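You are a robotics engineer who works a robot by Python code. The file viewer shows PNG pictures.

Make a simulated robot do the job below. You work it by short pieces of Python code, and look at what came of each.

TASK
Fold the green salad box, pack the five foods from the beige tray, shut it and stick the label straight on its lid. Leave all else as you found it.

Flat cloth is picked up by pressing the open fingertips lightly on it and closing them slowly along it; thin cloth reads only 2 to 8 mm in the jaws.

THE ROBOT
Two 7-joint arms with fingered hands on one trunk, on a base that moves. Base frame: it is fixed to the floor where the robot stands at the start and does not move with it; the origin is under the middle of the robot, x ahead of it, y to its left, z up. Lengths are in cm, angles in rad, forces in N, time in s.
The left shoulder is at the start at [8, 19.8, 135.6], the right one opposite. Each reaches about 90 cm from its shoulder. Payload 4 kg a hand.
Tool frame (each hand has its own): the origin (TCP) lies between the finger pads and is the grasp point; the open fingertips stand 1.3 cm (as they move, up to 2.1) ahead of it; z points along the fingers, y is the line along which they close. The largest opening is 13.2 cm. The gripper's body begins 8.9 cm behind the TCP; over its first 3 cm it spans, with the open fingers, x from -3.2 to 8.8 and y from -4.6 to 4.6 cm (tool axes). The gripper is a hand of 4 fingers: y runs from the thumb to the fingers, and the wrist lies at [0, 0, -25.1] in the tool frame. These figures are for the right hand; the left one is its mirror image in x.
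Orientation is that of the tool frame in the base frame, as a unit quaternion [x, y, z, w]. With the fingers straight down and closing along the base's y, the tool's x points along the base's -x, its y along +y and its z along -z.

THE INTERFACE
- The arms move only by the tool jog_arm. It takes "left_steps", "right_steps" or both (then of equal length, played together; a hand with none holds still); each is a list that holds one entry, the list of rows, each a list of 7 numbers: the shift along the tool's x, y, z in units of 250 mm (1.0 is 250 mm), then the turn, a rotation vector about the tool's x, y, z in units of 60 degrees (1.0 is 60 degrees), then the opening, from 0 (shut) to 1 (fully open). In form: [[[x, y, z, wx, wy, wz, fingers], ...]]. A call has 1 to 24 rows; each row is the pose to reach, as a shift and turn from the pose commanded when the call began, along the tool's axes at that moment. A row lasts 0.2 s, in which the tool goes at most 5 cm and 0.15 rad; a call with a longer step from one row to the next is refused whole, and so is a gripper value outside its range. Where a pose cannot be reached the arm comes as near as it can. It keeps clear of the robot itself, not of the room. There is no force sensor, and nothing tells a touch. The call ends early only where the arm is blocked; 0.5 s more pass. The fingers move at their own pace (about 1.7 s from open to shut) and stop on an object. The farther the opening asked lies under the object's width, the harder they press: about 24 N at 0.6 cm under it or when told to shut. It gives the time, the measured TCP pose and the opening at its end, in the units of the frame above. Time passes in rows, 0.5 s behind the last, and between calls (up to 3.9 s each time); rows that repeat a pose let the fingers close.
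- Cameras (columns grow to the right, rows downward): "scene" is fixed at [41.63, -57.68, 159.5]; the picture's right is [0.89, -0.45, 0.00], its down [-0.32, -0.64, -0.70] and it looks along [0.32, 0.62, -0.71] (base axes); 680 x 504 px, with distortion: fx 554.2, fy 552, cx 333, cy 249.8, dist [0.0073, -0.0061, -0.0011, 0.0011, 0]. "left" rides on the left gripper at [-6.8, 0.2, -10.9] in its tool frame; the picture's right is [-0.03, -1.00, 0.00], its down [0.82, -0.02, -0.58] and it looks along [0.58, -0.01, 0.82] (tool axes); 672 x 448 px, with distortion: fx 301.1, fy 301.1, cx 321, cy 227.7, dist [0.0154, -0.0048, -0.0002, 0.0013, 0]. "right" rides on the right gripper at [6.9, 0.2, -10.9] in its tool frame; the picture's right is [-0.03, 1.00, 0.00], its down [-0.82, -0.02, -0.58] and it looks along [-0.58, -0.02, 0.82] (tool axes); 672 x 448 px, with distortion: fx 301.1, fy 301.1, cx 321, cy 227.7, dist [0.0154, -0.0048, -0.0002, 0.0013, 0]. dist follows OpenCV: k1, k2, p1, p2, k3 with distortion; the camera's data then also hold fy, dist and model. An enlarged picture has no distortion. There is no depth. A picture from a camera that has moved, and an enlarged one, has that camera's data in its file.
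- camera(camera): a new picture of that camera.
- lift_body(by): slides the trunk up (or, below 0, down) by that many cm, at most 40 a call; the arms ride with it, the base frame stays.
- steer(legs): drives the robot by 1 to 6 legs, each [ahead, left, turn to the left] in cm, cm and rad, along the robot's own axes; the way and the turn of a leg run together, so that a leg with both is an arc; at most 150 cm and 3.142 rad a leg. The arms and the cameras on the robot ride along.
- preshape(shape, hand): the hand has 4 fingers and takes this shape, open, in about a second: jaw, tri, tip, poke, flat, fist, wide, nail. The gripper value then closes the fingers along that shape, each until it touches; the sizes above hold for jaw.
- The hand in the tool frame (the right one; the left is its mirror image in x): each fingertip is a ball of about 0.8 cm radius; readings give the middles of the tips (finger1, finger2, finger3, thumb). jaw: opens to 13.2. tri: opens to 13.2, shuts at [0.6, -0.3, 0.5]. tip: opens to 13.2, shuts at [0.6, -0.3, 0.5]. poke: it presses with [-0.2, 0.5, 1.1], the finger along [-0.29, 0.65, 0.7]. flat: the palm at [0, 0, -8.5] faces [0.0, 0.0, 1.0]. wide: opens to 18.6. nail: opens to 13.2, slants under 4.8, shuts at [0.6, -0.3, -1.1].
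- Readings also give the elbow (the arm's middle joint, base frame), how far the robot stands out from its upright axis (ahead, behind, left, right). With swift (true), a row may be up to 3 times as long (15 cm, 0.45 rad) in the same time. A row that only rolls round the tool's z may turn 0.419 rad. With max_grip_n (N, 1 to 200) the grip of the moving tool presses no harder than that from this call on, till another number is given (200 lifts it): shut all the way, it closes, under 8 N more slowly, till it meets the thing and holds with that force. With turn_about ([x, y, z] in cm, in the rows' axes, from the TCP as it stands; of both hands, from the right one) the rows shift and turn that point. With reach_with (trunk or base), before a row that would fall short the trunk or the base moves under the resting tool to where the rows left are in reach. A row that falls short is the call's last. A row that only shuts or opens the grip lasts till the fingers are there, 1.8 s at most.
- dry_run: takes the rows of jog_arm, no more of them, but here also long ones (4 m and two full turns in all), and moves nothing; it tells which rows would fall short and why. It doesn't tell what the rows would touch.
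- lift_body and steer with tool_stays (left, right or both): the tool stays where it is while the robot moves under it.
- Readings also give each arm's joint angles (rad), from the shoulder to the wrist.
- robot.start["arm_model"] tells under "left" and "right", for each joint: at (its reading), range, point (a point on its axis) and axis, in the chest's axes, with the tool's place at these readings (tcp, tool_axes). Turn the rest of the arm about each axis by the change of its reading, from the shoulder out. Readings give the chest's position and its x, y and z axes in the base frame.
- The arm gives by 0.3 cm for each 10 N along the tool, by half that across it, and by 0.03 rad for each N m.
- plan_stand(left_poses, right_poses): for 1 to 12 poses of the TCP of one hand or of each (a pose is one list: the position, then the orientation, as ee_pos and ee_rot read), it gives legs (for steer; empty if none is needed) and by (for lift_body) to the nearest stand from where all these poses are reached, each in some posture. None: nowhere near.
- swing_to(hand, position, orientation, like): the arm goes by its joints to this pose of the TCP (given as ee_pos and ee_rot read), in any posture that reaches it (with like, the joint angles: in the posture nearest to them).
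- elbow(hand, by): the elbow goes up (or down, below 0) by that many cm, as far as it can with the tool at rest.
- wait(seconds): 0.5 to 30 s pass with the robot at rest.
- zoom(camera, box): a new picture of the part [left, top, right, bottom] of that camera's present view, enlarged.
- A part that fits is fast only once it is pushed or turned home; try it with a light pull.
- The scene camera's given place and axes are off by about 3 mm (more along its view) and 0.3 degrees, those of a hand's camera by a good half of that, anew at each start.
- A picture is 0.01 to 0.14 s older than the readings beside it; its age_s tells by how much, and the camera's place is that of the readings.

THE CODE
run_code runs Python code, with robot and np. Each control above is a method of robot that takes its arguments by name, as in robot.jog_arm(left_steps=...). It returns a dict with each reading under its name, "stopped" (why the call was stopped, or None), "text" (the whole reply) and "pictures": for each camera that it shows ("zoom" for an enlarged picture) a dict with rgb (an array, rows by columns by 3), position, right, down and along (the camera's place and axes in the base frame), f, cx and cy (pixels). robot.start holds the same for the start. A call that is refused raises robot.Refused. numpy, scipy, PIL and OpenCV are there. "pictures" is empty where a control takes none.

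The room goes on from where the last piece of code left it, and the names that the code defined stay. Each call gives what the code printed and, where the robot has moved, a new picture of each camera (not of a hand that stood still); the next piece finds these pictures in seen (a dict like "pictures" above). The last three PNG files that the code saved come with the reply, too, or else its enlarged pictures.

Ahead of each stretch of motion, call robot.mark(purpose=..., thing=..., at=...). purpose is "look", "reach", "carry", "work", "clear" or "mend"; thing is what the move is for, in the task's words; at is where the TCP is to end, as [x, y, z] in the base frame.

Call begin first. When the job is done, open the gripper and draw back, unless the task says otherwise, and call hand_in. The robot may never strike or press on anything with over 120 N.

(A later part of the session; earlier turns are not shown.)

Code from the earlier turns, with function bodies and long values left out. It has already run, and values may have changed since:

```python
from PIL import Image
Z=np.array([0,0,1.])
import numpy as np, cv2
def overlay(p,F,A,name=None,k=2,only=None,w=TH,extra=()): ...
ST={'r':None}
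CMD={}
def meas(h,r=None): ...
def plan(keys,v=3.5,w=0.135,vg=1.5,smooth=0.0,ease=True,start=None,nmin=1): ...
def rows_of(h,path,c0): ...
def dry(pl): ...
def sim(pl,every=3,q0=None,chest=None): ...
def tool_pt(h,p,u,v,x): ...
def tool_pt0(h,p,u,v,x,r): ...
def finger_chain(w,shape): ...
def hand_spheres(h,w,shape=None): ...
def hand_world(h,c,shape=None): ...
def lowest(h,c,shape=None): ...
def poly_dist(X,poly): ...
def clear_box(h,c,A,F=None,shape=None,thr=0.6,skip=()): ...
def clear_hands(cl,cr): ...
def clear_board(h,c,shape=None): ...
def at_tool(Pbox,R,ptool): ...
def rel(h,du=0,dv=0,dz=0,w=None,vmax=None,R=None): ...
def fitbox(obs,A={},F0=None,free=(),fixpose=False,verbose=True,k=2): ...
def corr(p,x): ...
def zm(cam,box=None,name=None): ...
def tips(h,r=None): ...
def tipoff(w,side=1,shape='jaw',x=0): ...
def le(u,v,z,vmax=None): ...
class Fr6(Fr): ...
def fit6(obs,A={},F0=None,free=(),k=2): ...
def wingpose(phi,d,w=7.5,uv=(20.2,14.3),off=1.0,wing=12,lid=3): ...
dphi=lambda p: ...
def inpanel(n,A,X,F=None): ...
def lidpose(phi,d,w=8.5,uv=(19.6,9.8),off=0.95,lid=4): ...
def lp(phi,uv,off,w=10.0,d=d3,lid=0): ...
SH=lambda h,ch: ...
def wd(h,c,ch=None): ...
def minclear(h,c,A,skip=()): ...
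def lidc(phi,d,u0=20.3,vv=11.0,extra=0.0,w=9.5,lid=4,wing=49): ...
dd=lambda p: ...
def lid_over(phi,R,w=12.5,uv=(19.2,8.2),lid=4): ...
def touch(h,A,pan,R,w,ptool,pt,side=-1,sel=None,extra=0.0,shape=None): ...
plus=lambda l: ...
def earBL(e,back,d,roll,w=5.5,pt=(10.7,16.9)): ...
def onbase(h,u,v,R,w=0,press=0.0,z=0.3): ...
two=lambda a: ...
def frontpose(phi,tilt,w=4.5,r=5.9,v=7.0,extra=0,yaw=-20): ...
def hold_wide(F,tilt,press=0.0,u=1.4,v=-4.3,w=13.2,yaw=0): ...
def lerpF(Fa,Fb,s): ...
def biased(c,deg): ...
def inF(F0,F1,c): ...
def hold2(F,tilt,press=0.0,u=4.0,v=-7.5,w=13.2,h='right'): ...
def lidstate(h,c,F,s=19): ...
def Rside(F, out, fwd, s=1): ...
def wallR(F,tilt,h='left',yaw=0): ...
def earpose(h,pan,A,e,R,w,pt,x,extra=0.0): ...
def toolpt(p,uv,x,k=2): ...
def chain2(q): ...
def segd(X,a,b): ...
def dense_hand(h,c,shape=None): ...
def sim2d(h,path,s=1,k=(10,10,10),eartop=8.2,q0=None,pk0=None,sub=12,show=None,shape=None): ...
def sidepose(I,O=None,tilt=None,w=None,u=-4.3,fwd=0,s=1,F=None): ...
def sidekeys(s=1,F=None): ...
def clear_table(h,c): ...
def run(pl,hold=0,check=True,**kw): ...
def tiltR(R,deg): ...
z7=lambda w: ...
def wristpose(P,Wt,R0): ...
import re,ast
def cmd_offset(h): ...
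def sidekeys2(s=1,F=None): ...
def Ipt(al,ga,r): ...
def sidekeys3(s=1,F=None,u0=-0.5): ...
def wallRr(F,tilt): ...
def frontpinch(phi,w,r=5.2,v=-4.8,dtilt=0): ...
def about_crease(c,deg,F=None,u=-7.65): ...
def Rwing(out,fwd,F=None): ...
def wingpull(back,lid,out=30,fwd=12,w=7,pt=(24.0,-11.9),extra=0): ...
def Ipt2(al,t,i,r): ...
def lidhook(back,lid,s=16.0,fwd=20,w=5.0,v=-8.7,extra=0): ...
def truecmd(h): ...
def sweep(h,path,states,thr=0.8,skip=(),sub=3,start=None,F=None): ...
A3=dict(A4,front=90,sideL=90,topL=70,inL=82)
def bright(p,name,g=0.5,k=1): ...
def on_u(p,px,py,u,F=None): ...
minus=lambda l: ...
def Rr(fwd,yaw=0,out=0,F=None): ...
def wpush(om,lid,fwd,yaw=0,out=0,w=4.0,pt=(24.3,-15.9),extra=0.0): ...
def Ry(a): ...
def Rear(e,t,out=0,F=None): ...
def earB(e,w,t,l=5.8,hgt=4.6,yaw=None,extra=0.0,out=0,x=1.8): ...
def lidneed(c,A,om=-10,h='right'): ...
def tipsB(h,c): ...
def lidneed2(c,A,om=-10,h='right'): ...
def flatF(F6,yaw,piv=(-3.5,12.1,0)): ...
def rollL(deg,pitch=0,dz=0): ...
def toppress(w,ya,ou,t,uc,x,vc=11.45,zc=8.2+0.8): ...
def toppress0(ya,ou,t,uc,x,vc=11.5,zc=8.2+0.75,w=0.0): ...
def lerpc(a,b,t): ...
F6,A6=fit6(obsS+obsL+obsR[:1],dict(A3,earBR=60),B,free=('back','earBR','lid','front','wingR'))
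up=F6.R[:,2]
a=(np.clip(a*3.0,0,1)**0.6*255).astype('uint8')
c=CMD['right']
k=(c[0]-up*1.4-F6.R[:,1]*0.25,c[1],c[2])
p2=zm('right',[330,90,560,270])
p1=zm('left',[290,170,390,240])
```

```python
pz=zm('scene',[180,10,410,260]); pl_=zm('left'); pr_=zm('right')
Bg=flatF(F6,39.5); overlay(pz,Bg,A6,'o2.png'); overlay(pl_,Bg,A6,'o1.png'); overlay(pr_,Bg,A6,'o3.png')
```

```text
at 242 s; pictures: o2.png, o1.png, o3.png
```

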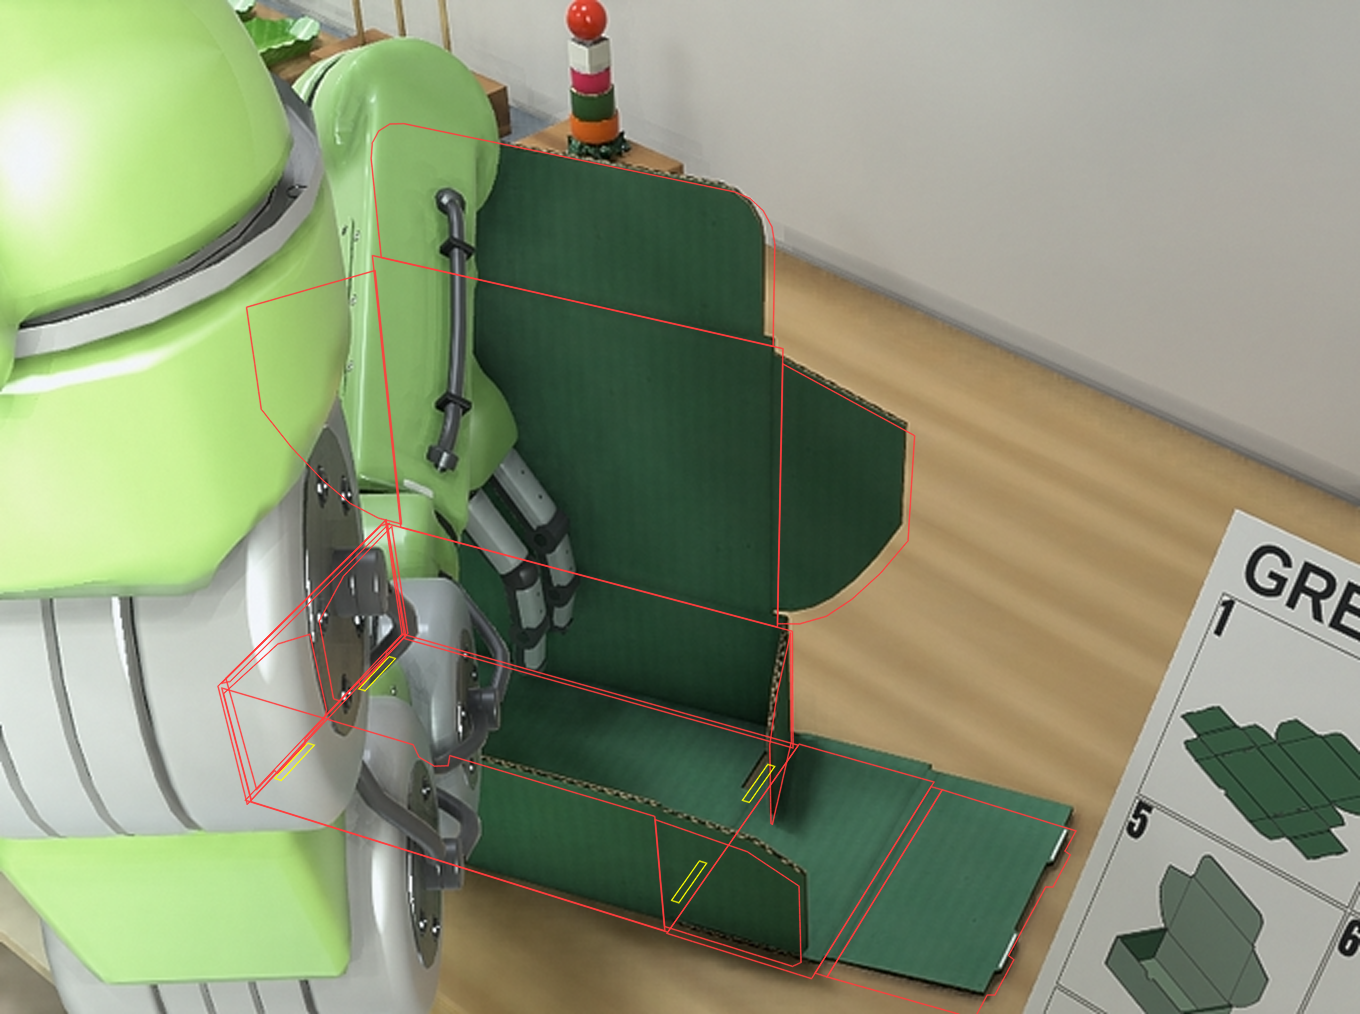

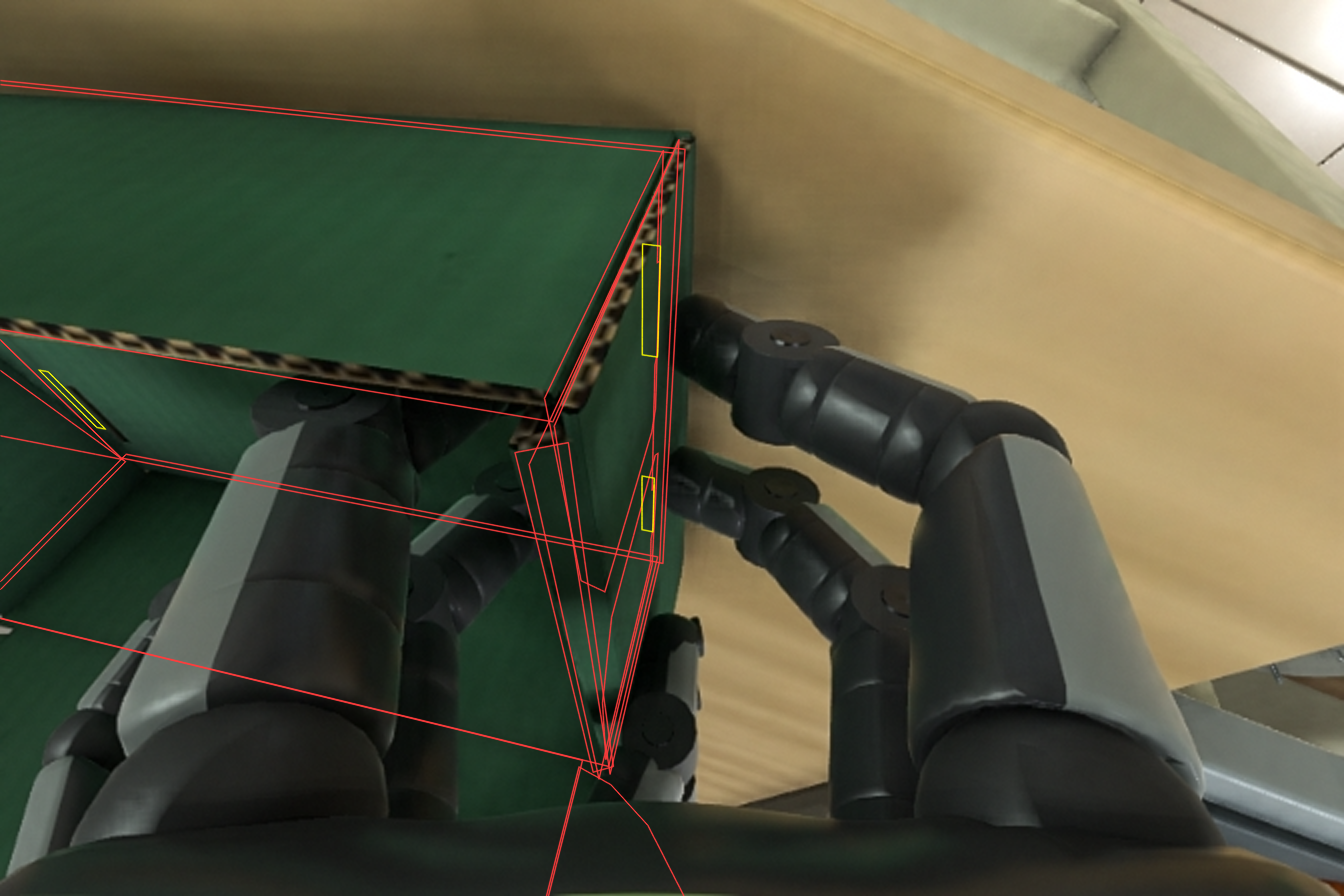

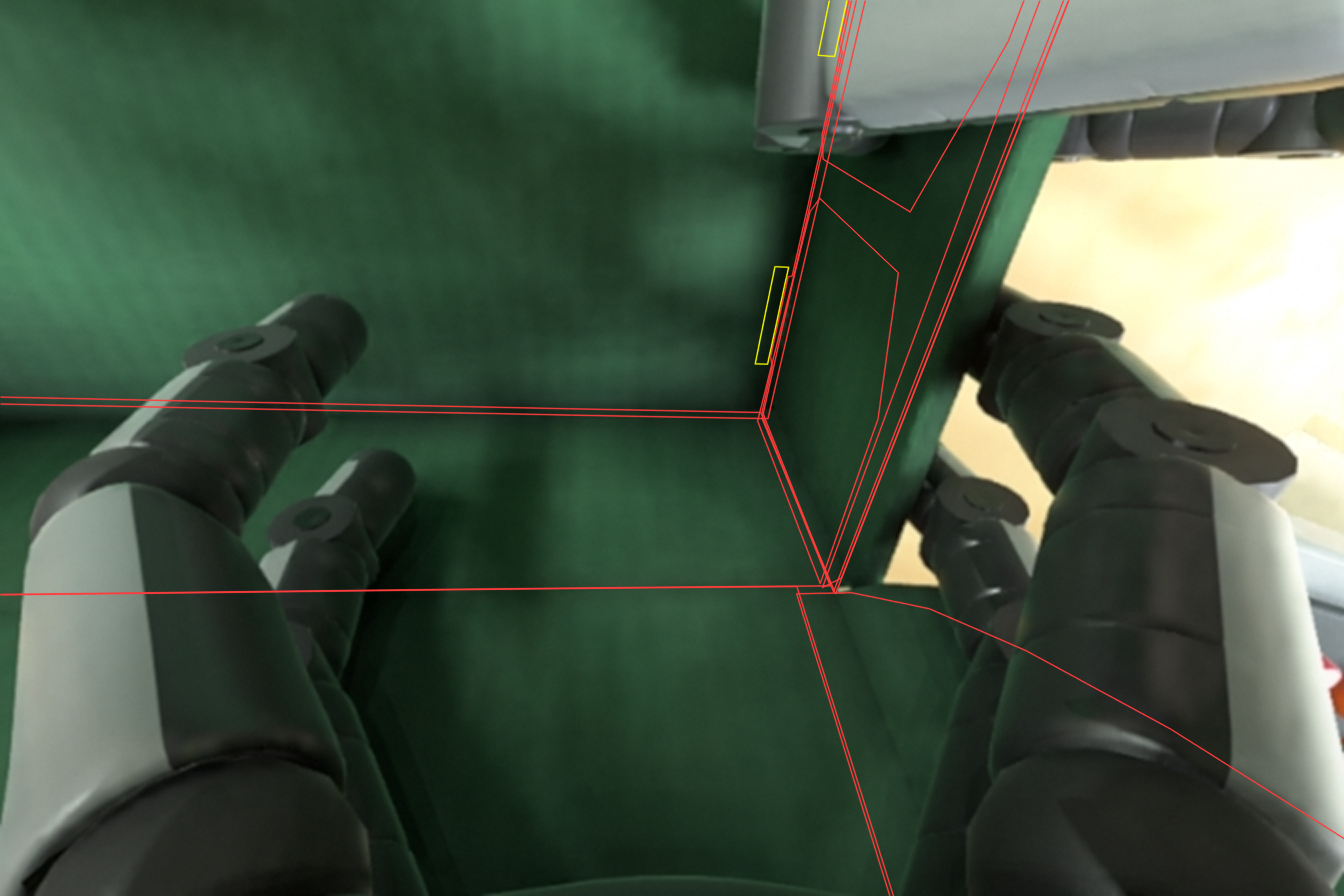

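```python
obsS=[(pz,'inR',(7.1,-27.67),(1073,808)),(pz,'inR',(-7.1,-27.67),(986,990)),(pz,'sideR',(7.75,-19.7),(932,767)),
     (pz,'lid',(30.05,-11.0),(773,338)),(pz,'wingR',(27.1,-17.6),(906,424)),(pz,'earFR',(-13.4,-19.05),(804,872))]
obsL=[(pl_,'sideL',(-7.75,19.7,0.0),(580,408)),(pl_,'sideL',(-7.75,12.07,0.0),(692,147))]
obsR=[(pr_,'base',(7.65,11.3),(772,412)),(pr_,'lid',(15.1,11.0),(838,591))]
F,AA=fitbox(obsS+obsL+obsR,A6,Bg,free=('lid','front'))
B=F; print(B.inv(np.array(tips('left'))),B.inv(np.array(tips('right'))))
mL=meas('left'); 
kl=(mL[0]+Z*0.1+B.R@np.array([0,-0.5,0]),Rside(B,6,13),3.2)
mR=meas('right'); kr=(mR[0]+B.R@np.array([0,0.5,0.3]),CMD['right'][1],CMD['right'][2])
print(B.R.T@CMD['left'][1][:,2],B.inv(kl[0]),clear_hands(kl,kr),clear_hands((mL[0],mL[1],0.6),CMD['right']))
```

```text
pose [67.56 30.03 83.95] 42.08 deg in old frame [0.45 0.4  0.  ] {'lid': np.float64(-2.1), 'front': np.float64(85.1)} res [0.09 0.16 0.28 0.08 0.15 0.08 0.19 0.26 0.23 0.34]
[[-4.94 10.84  2.87]
 [-1.45 10.75  3.71]
 [-1.35 12.66  3.42]
 [-4.94 12.76  2.66]] [[ 1.88 12.69  5.95]
 [ 5.48 12.67  6.1 ]
 [ 6.03  0.54  5.34]
 [ 2.47  0.37  5.2 ]]
[ 0.23 -0.22 -0.95] [-3.16 11.19  3.38] (-1.0, 'palm', 'cam') (1.4, 'palm', 'cam')
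at 242 s; pictures: none, as the robot has not moved
```

```python
kl=(mL[0]+Z*0.15+B.R@np.array([0,0.15,0]),CMD['left'][1],3.0)
kr=(mR[0]+B.R@np.array([0,0.1,0.3]),CMD['right'][1],CMD['right'][2])
print(clear_hands(kl,kr))
robot.mark(purpose='work',thing='left side wall of the salad box: loosen the pinch to check that the tabs hold',at=list(map(float,kl[0])))
r=run(plan({'left':[(kl[0],kl[1],0.0),kl],'right':[kr,kr]},v=0.6,vg=0.6),hold=1)
print(B.inv(np.array(tips('left'))))
p2=zm('right',[330,60,560,270]); bright(p2,'z2.png',0.5,1.5)
p1=zm('left',[220,170,340,250]); bright(p1,'z1.png',0.6,1.2)
```

```text
(1.2, 'palm', 'cam')
left box [-3.07 11.78  3.28] meas-cmd [ 0.09 -0.06 -0.15] rot [ 0.02  0.03 -0.04] w 2.76 q [-0.07 -0.53  1.04  1.47  0.9  -2.12 -0.67]
right box [3.92 6.8  6.56] meas-cmd [-0.04  0.02 -0.05] rot [-0.05  0.12  0.01] w 11.07 q [-0.53  0.44  0.53  0.98  2.24  2.43  1.03]
t 245.4 chest [27.13, -1.01, 129.47] stopped None
[[-4.84 10.52  2.89]
 [-1.36 10.36  3.76]
 [-1.2  13.15  3.11]
 [-4.78 13.15  2.4 ]]
at 245 s; pictures: scene, left, z2.png, z1.png
```

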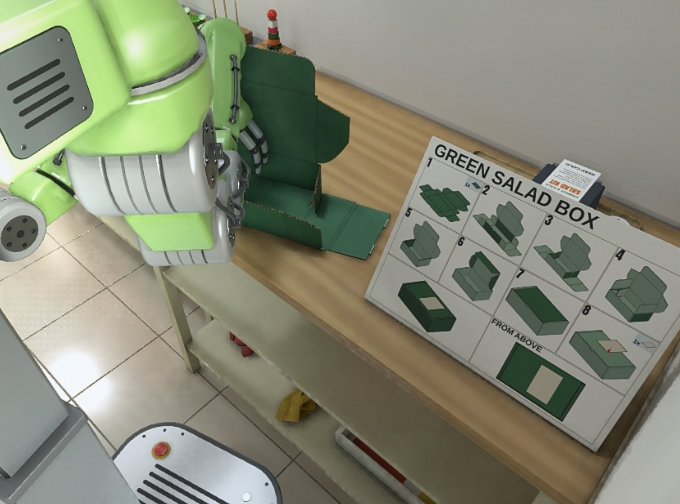

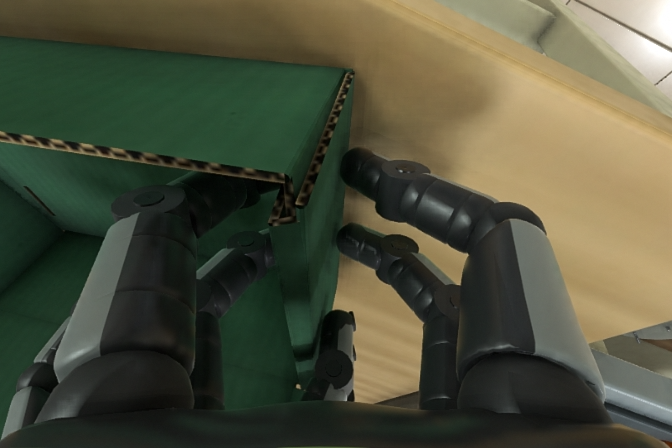

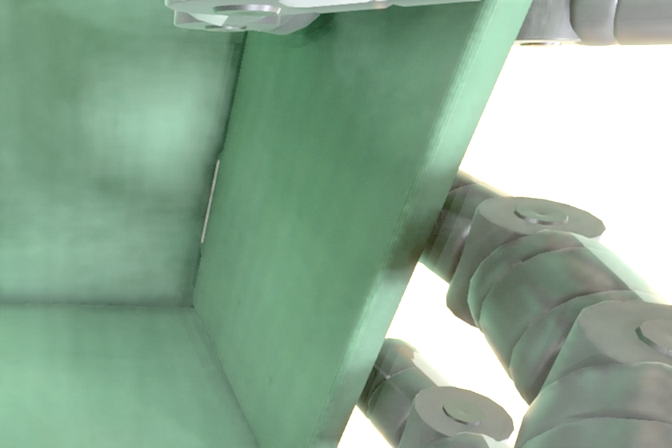

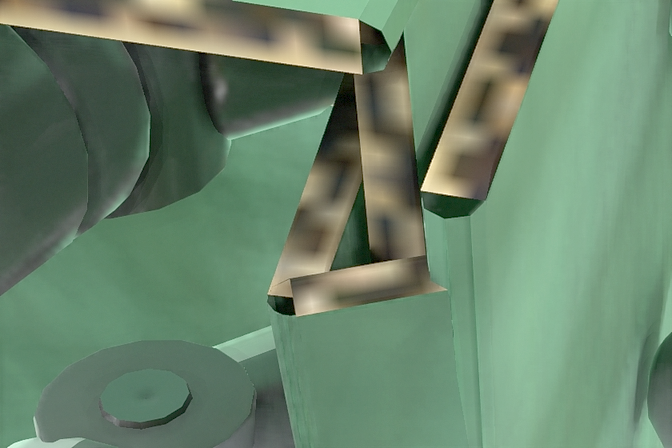

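```python
def tipsnow(h):
    t=robot.dry_run(**{h+'_steps':[[[0,0,0,0,0,0,CMD[h][2]/13.2]]]})['text']
    l=[x for x in t.split('\n') if x.startswith(h+' fingertips')][0]; return np.array(ast.literal_eval(l.split(': ')[1]))
print(B.inv(tipsnow('left')), ST['r']['left_fingertips'],ST['r']['right_fingertips'])
pz=zm('scene',[180,10,410,260]); pl_=zm('left'); pr_=zm('right')
overlay(pl_,B,dict(A6,front=83),'o1.png')
p2=zm('right',[350,110,430,200]); a=np.asarray(p2['rgb']).astype(float)/255; a=(np.clip(a*3.0,0,1)**0.6*255).astype('uint8'); Image.fromarray(a).resize((1344,896),Image.LANCZOS).save('z2.png')
for nm,pts in dict(strip=[(291,278),(296,315),(447,290),(426,255)],outer=[(421,191),(487,199)],front=[(360,20),(362,73)],inner=[(268,295),(343,72)]).items():
    print(nm,[np.round(on_u(p1,x,y,-7.35 if nm in('strip','inner','ear') else -7.75,B)[1:],2).tolist() for x,y in pts])
```

```text
[[-4.99 10.53  3.05]
 [-1.51 10.35  3.95]
 [-1.37 13.19  3.35]
 [-4.85 13.22  2.55]] [[-1.8, 1.27, 0.23], [1.79, 1.37, 0.24], [1.75, -1.5, 0.29], [-1.9, -1.41, 0.14]] [[1.77, 6.28, 0.52], [-1.77, 6.3, 0.47], [-1.74, -6.29, 0.6], [1.82, -6.3, 0.62]]
strip [[11.8, 7.72], [11.89, 7.91], [12.46, 7.67], [12.32, 7.49]]
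outer [[12.35, 7.52], [12.62, 7.52]]
front [[11.79, 6.52], [11.91, 6.86]]
inner [[11.74, 7.83], [11.63, 6.42]]
at 245 s; pictures: scene, o1.png, z2.png
```

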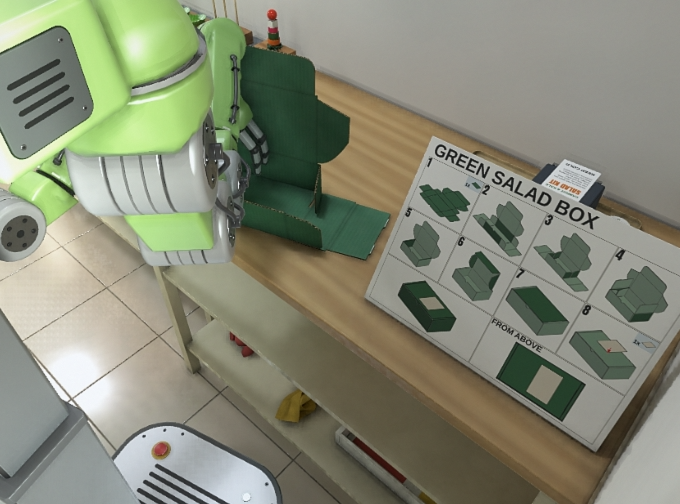

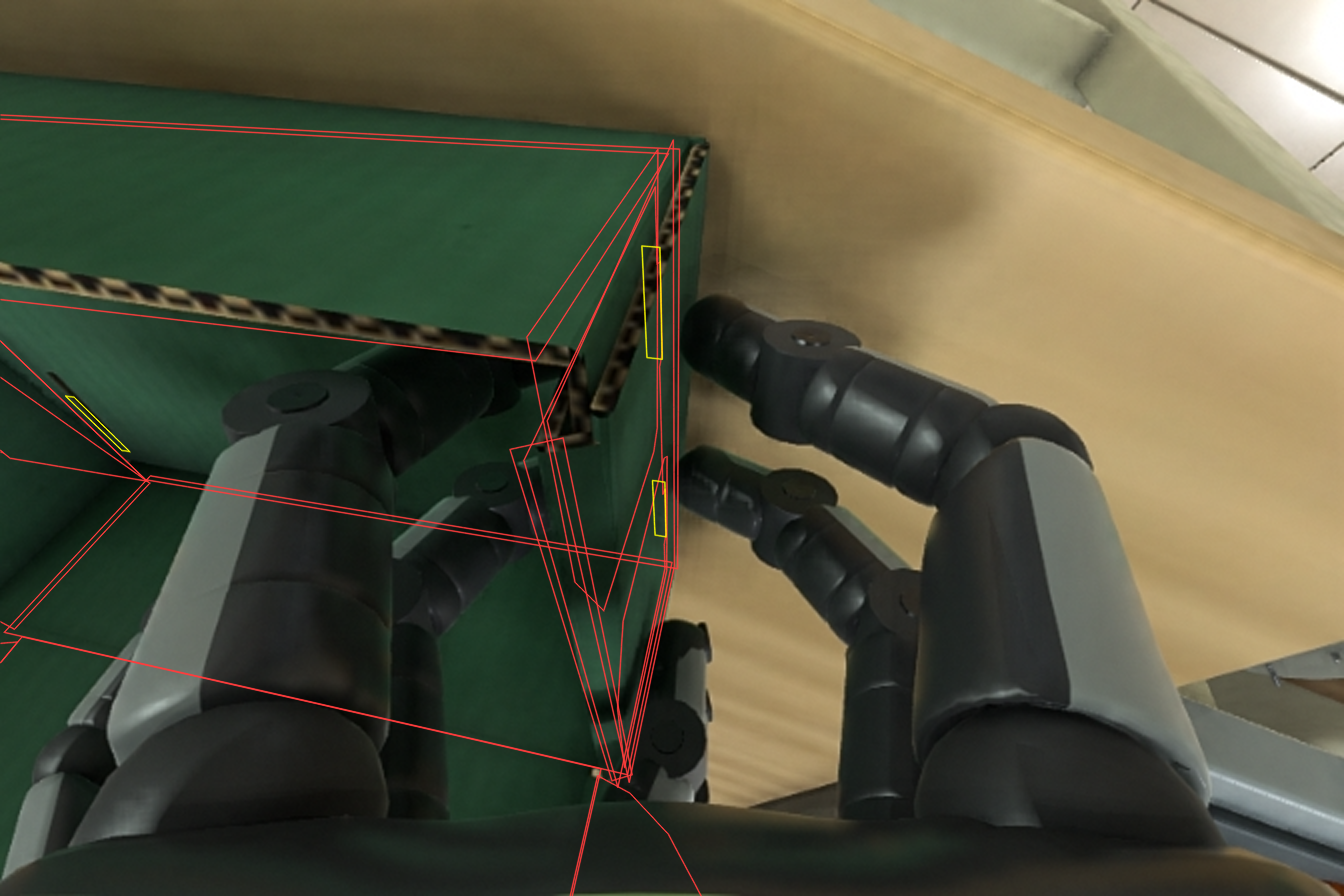

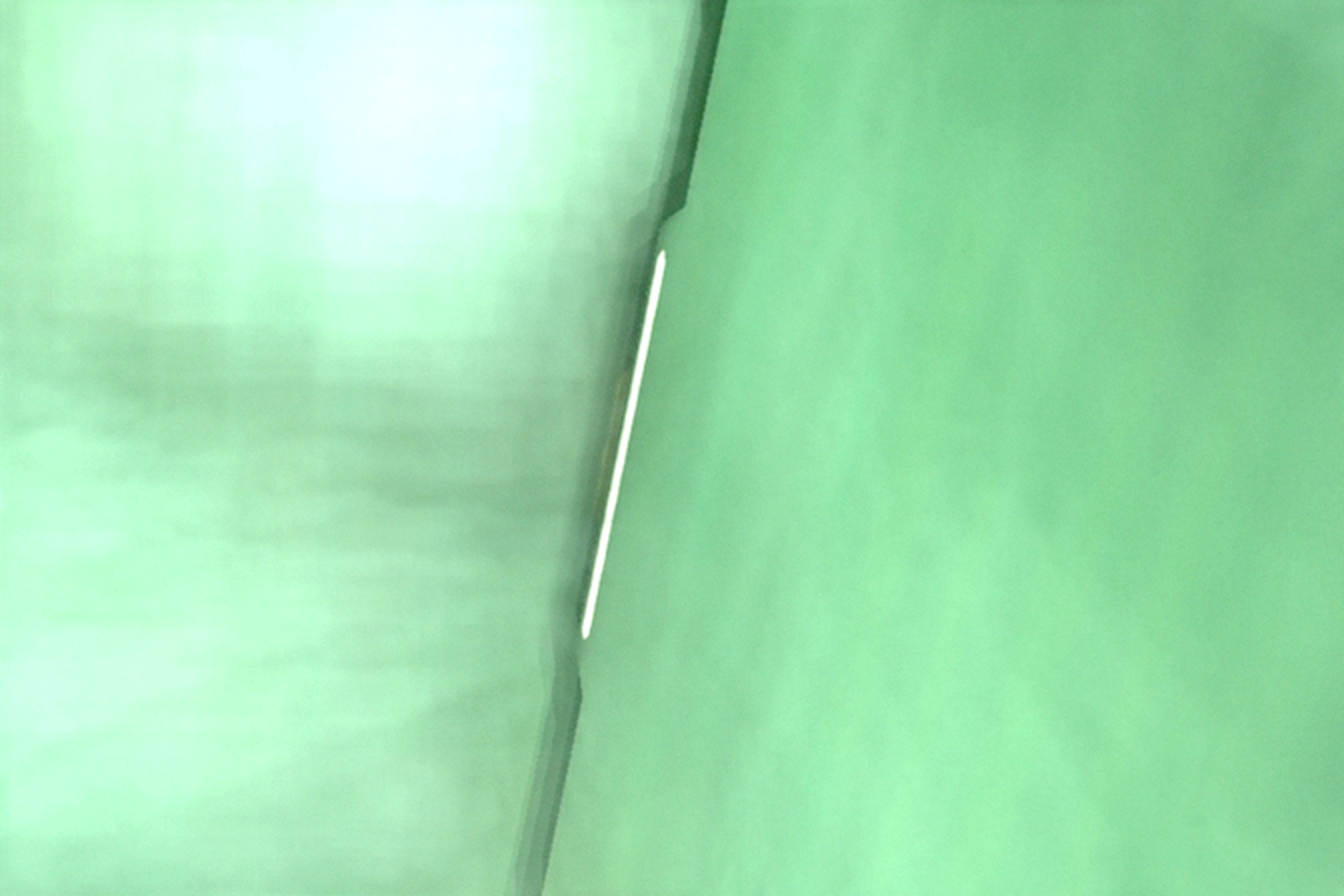

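```python
overlay(pz,B,dict(A6,front=82,lid=-3),'o2.png')
```

```text
at 245 s; pictures: o2.png
```

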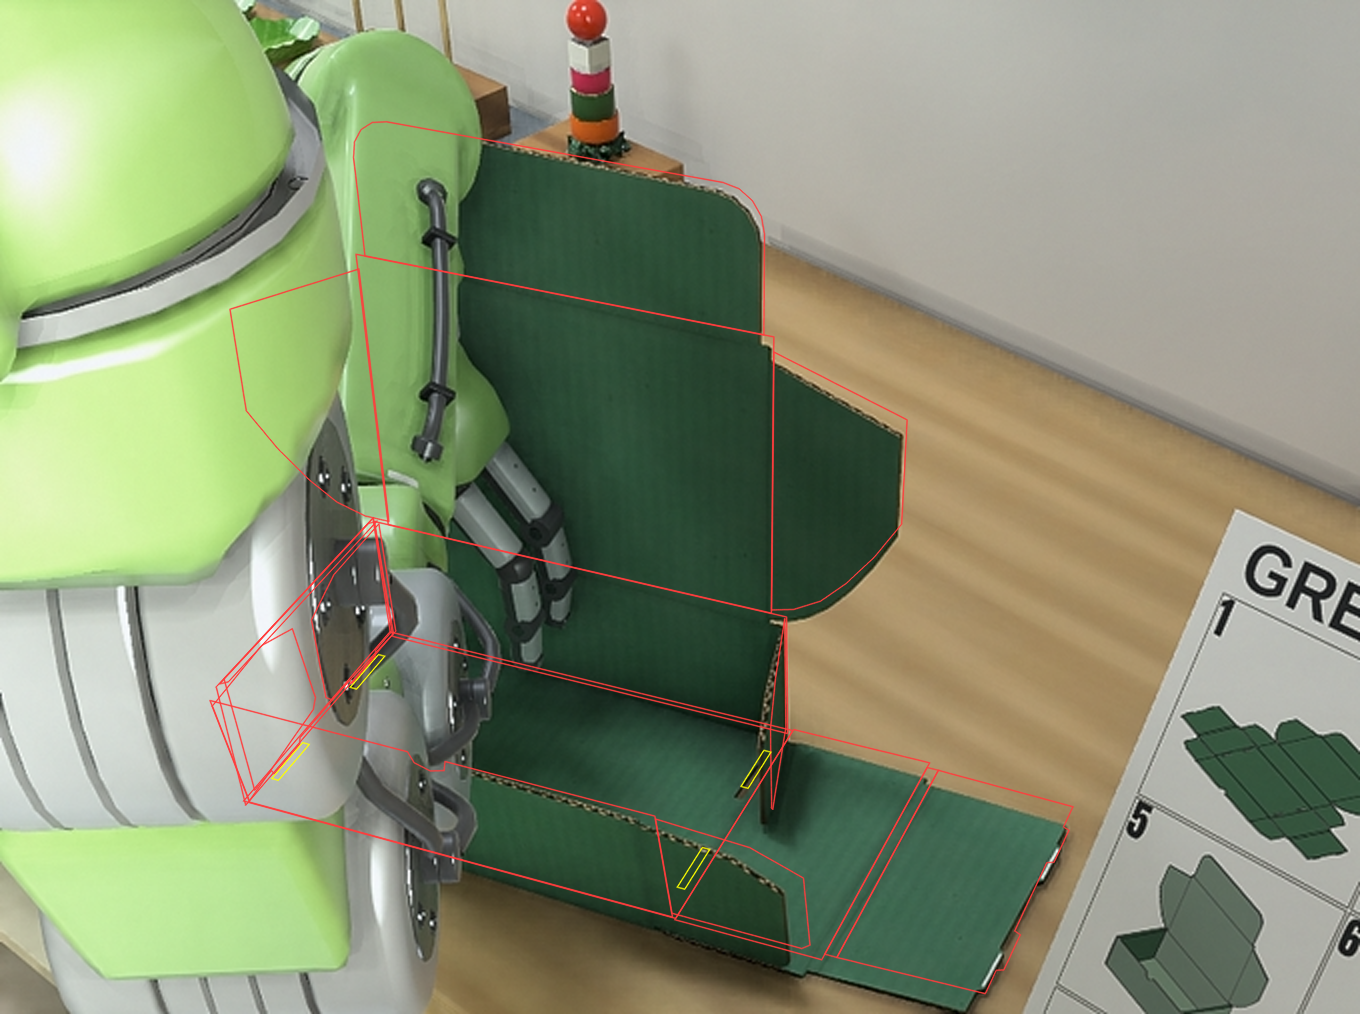

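```python
obsS=[(pz,'inR',(7.1,-27.67),(1066,826)),(pz,'inR',(-7.1,-27.67),(968,1008)),(pz,'sideR',(7.75,-19.7),(924,780)),(pz,'sideR',(-7.75,-19.7),(806,973)),
     (pz,'lid',(30.05,-11.0),(770,346)),(pz,'wingR',(27.1,-17.6),(902,436)),(pz,'earFR',(-13.4,-19.05),(782,890)),(pz,'earBR',(8.4,-19.05),(765,828))]
obsL=[(pl_,'sideL',(-7.75,12.07,0.0),(706,148)),(pl_,'front',(-15.1,11.83,0.0),(572,348)),(pl_,'base',(2.45,-11.45),(53,374)),(pl_,'base',(7.65,-11.83),(130,463))]
F,AA=fitbox(obsS+obsL,dict(A6,front=82,back=88),B,free=('lid','front','earBR','wingR'))
B=F; A3.update(AA); overlay(pl_,B,A3,'o1.png'); overlay(pr_,B,A3,'o2.png')
print(B.inv(np.array(tips('left'))),B.inv(np.array(tips('right'))))
c=CMD['right']; print(B.inv(c[0]),B.R.T@c[1])
fp=frontpinch(90,0,r=5.4,v=-4.3); print(B.inv(fp[0]),B.R.T@fp[1])
```

```text
pose [67.15 29.79 83.95] 39.74 deg in old frame [-0.47  0.1   0.  ] {'lid': np.float64(-2.0), 'front': np.float64(83.3), 'earBR': np.float64(72.2), 'wingR': np.float64(-0.5)} res [0.04 0.3  0.1  0.16 0.06 0.04 0.13 0.45 0.13 0.03 0.24 0.16]
[[-4.8  10.23  2.89]
 [-1.31 10.22  3.76]
 [-1.26 13.02  3.11]
 [-4.84 12.87  2.4 ]] [[ 1.81 13.    6.29]
 [ 5.33 13.33  6.45]
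 [ 6.42  0.81  5.71]
 [ 2.88  0.49  5.58]]
[4.16 6.86 6.61] [[-1.   -0.09  0.03]
 [-0.09  0.99  0.05]
 [-0.03  0.05 -1.  ]]
[-7.65 -4.3   6.05] [[ 0. -1.  0.]
 [-1.  0.  0.]
 [ 0.  0. -1.]]
at 245 s; pictures: o1.png, o2.png
```

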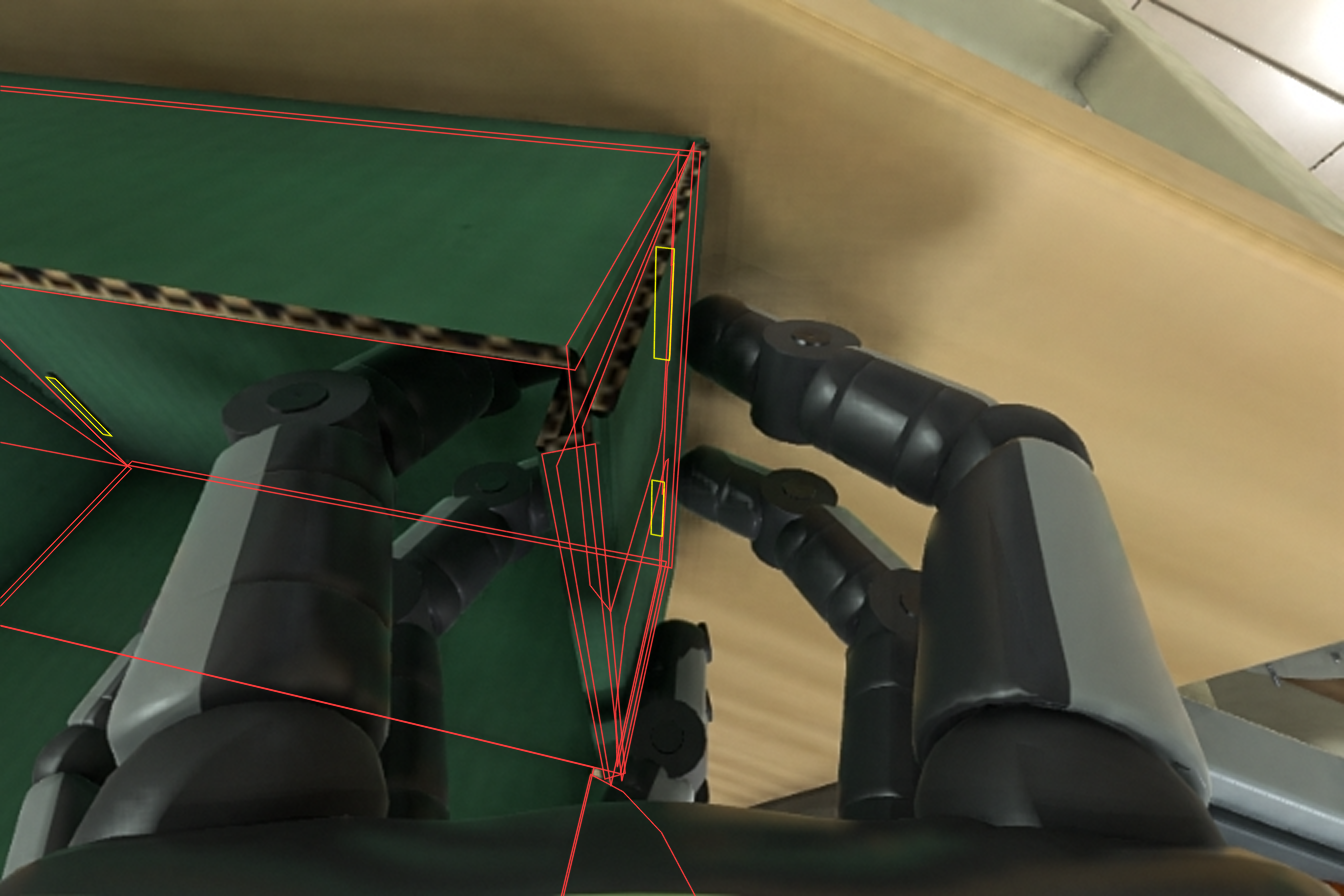

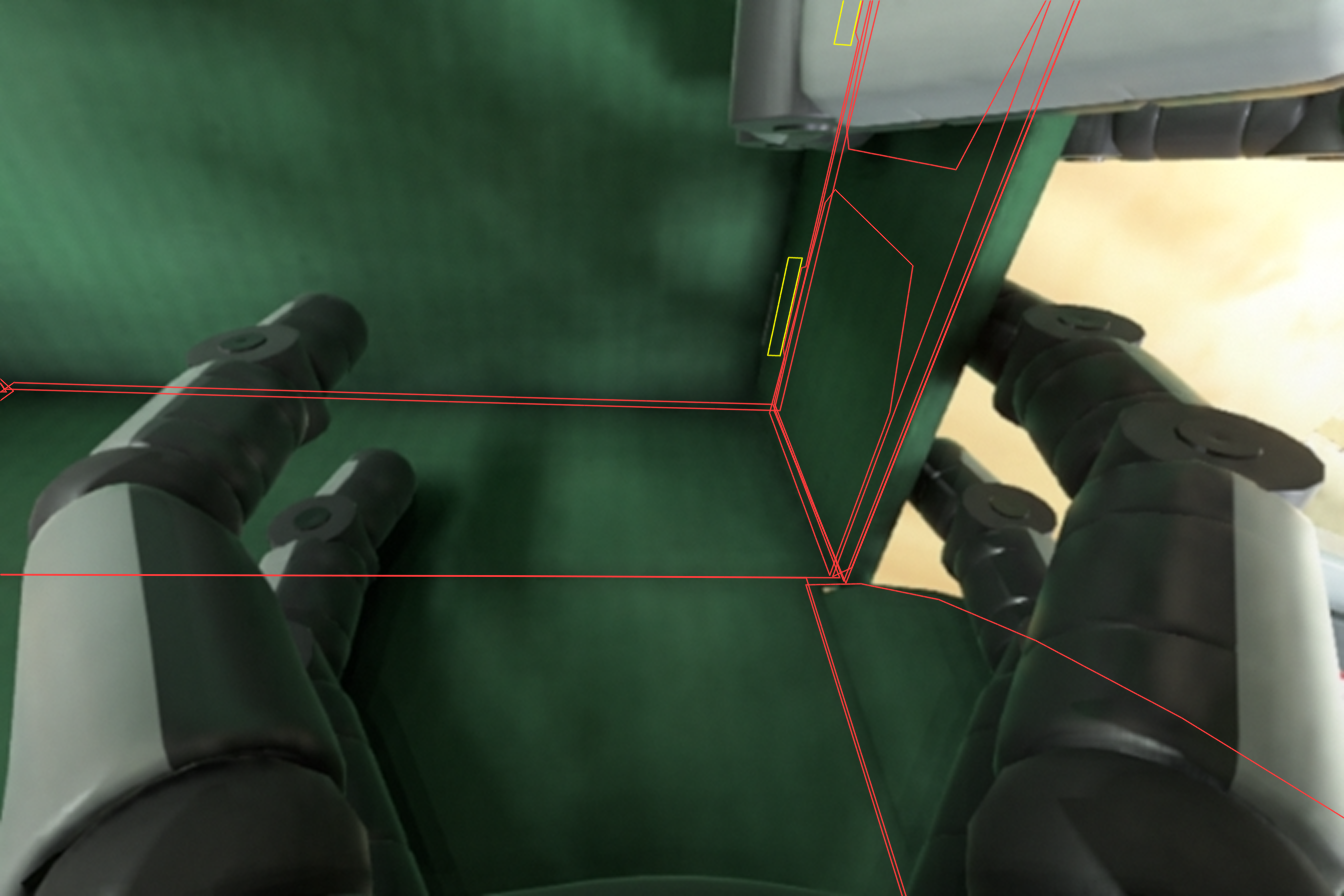

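```python
c=CMD['left']; k=(c[0]-Z*0.7,c[1],0.0)
pl={'left':[(c[0]-Z*0.7*(i+1)/7,c[1],0.0) for i in range(7)]}
robot.mark(purpose='work',thing='left inner wall of the salad box: press it out and down so the tabs click in',at=list(map(float,k[0])))
r=run(pl,max_grip_n=7)
print(B.inv(np.array(tips('left'))))
p2=zm('right',[350,110,430,200]); a=np.asarray(p2['rgb']).astype(float)/255; a=(np.clip(a*3.0,0,1)**0.6*255).astype('uint8'); Image.fromarray(a).save('z2.png')
p1=zm('left',[220,170,340,250]); bright(p1,'z1.png',0.6,1.2)
```

```text
left box [-3.13 11.58  2.97] meas-cmd [ 0.04 -0.05  0.24] rot [-0.2  -0.12  0.2 ] w 1.66 q [-0.07 -0.53  1.03  1.47  0.89 -2.09 -0.68]
right box [4.07 6.89 6.57] meas-cmd [-0.09  0.03 -0.04] rot [-0.06  0.12  0.01] w 11.07 q [-0.53  0.44  0.53  0.98  2.24  2.43  1.03]
t 247.0 chest [27.09, -1.03, 129.48] stopped None
[[-4.91 10.43  2.48]
 [-1.36 10.45  3.42]
 [-1.32 12.48  2.87]
 [-4.8  12.69  1.96]]
at 247 s; pictures: scene, left, z2.png, z1.png
```

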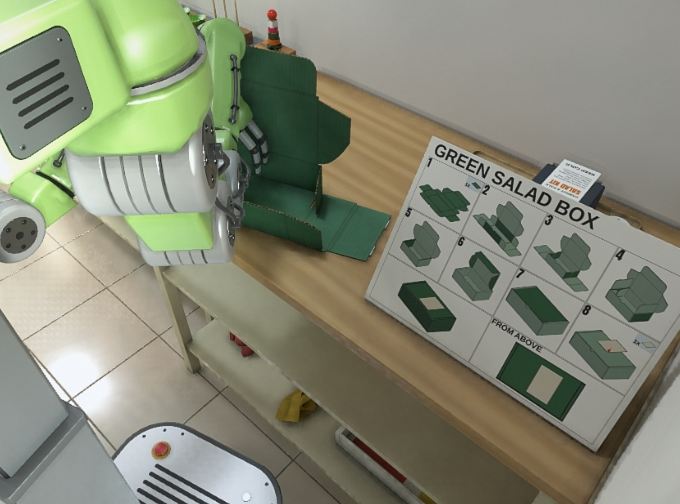

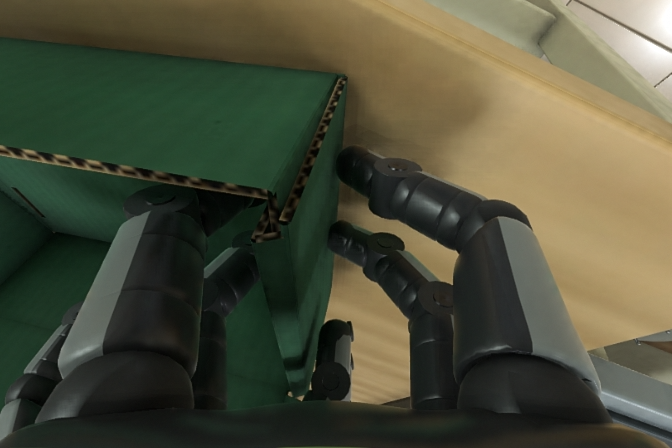

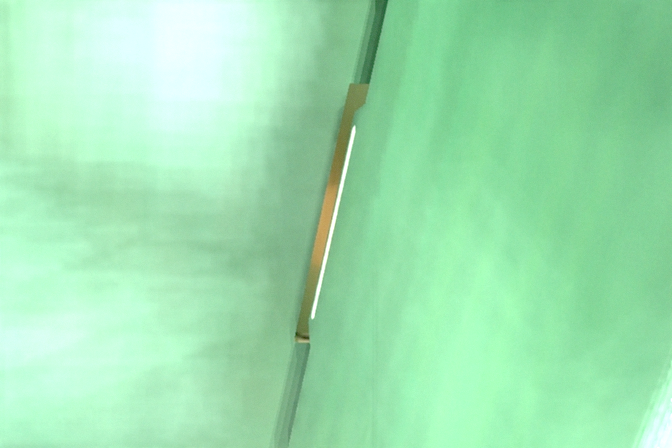

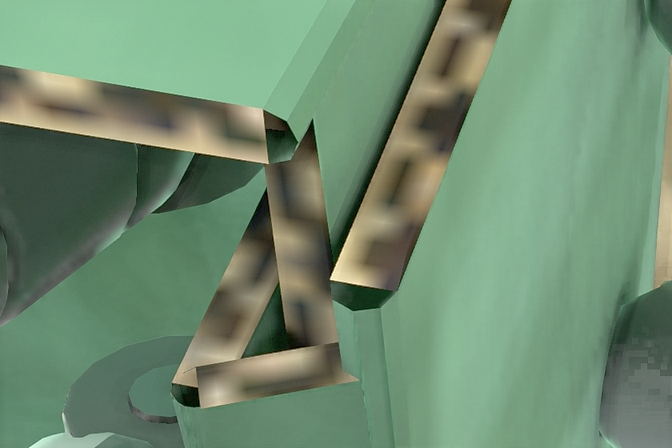

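```python
mL=meas('left'); kLm=(mL[0],mL[1],0.6); c=CMD['right']
fp0=frontpinch(83.5,3.0,r=5.4,v=-4.3,dtilt=-3)
k1=(c[0]+B.R@np.array([0,0.15,3.4]),c[1],10.5)
k2=(B.p(1.5,-1.5,10.8),Rear(68,2),7.0)
k3=(B.p(-4.5,-4.8,10.8),Rear(25,3),4.0)
k4=(fp0[0]+Z*3.6,fp0[1],3.0)
k5=fp0
pl=plan({'right':[k1,k2,k3,k4,k5+(2.4,)]},v=3.5,w=0.145)
sim(pl,every=4); print(dry(pl).split('\n')[0]); sweep('right',pl['right'],[A3],thr=0.5)
for c_ in pl['right']: print(B.inv(c_[0]),round(c_[2],1),clear_hands(kLm,c_))
```

```text
right 15 rows; max err 0.00 cm 0.000 rad
   0 [-0.53  0.45  0.58  0.94  2.2   2.49  0.99] 0.00 elbow [-23.  -8.  25.]
   4 [-0.42  0.04  1.15  0.84  2.03  2.64  0.34] 0.00 elbow [-27. -12.  26.]
   8 [-0.4  -0.29  1.47  0.83  2.09  2.56 -0.16] 0.00 elbow [-32. -14.  26.]
   12 [-0.45 -0.55  1.56  0.97  2.13  2.51 -0.61] 0.00 elbow [-37. -16.  25.]
   14 [-0.45 -0.52  1.41  1.05  2.19  2.42 -0.54] 0.00 elbow [-37. -16.  23.]
every row is in reach
  row 0 {'back': (0.39, 'dist-'), 'lid': (0.4, 'dist-'), 'tuck': (0.0, 'wrist'), 'earBL': (0.12, 'tip+'), 'sideL': (-0.12, 'dist+'), 'topL': (-0.12, 'dist+'), 'inL': (0.39, 'dist+')}
  row 1 {'sideL': (-0.09, 'tip+'), 'topL': (-0.11, 'tip+'), 'inL': (0.0, 'tip+')}
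[4.16 6.94 8.26] 10.8 (1.6, 'palm', 'cam')
[ 3.7   5.54 10.15] 9.9 (2.2, 'palm', 'mid+')
[ 2.72  2.4  10.44] 8.6 (1.1, 'prox+', 'tip+')
[ 1.73 -0.75 10.73] 7.3 (3.8, 'prox+', 'tip+')
[ 0.67 -1.96 10.8 ] 6.6 (4.7, 'prox+', 'dist+')
[-0.43 -2.56 10.8 ] 6.0 (5.0, 'prox+', 'dist+')
[-1.52 -3.16 10.8 ] 5.5 (5.8, 'prox+', 'dist+')
[-2.61 -3.76 10.8 ] 4.9 (6.9, 'prox+', 'dist+')
[-3.71 -4.36 10.8 ] 4.4 (7.8, 'prox+', 'dist+')
[-4.83 -4.76 10.7 ] 3.9 (8.5, 'prox+', 'tip+')
[-6.02 -4.6  10.33] 3.6 (8.8, 'prox+', 'tip+')
[-7.21 -4.44  9.95] 3.3 (9.2, 'prox+', 'tip+')
[-8.29 -4.3   9.41] 3.0 (8.8, 'prox+', 'tip-')
[-8.29 -4.3   7.15] 3.0 (8.6, 'prox+', 'dist-')
[-8.29 -4.3   6.01] 3.0 (8.6, 'wrist', 'wrist')
at 247 s; pictures: scene
```

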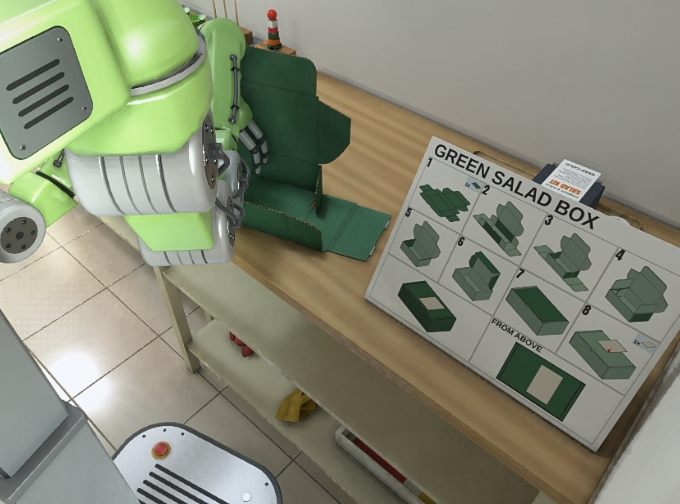

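```python
k1=(c[0]+B.R@np.array([-0.2,0.1,3.5]),c[1],12.3)
k2=(B.p(2.6,-1.0,10.8),Rear(74,2),8.0)
pl=plan({'right':[k1+(1.3,),k2,k3,k4,k5+(2.4,)]},v=3.5,w=0.145)
sweep('right',pl['right'],[A3],thr=0.3); print(min(clear_hands(kLm,c_) for c_ in pl['right']))
robot.mark(purpose='reach',thing='front wall of the salad box',at=list(map(float,k5[0])))
r=run(pl)
pr_=zm('right'); overlay(pr_,B,A3,'o1.png')
```

```text
row 0 {'tuck': (-0.12, 'wrist'), 'earBL': (0.16, 'tip+'), 'sideL': (-0.11, 'dist+'), 'topL': (-0.11, 'dist+')}
  row 1 {'sideL': (0.21, 'tip+'), 'topL': (0.26, 'tip+')}
(1.4, 'prox+', 'tip+')
left box [-3.12 11.6   2.94] meas-cmd [ 0.04 -0.03  0.21] rot [-0.2  -0.12  0.2 ] w 1.63 q [-0.07 -0.48  0.94  1.51  0.89 -2.09 -0.68]
right box [-8.31 -4.28  6.04] meas-cmd [-0.02  0.02  0.03] rot [-0.04  0.07  0.21] w 3.1 q [-0.46 -0.5   1.34  1.1   2.19  2.42 -0.54]
t 250.9 chest [27.24, -1.11, 130.37] stopped None
at 251 s; pictures: scene, right, o1.png
```

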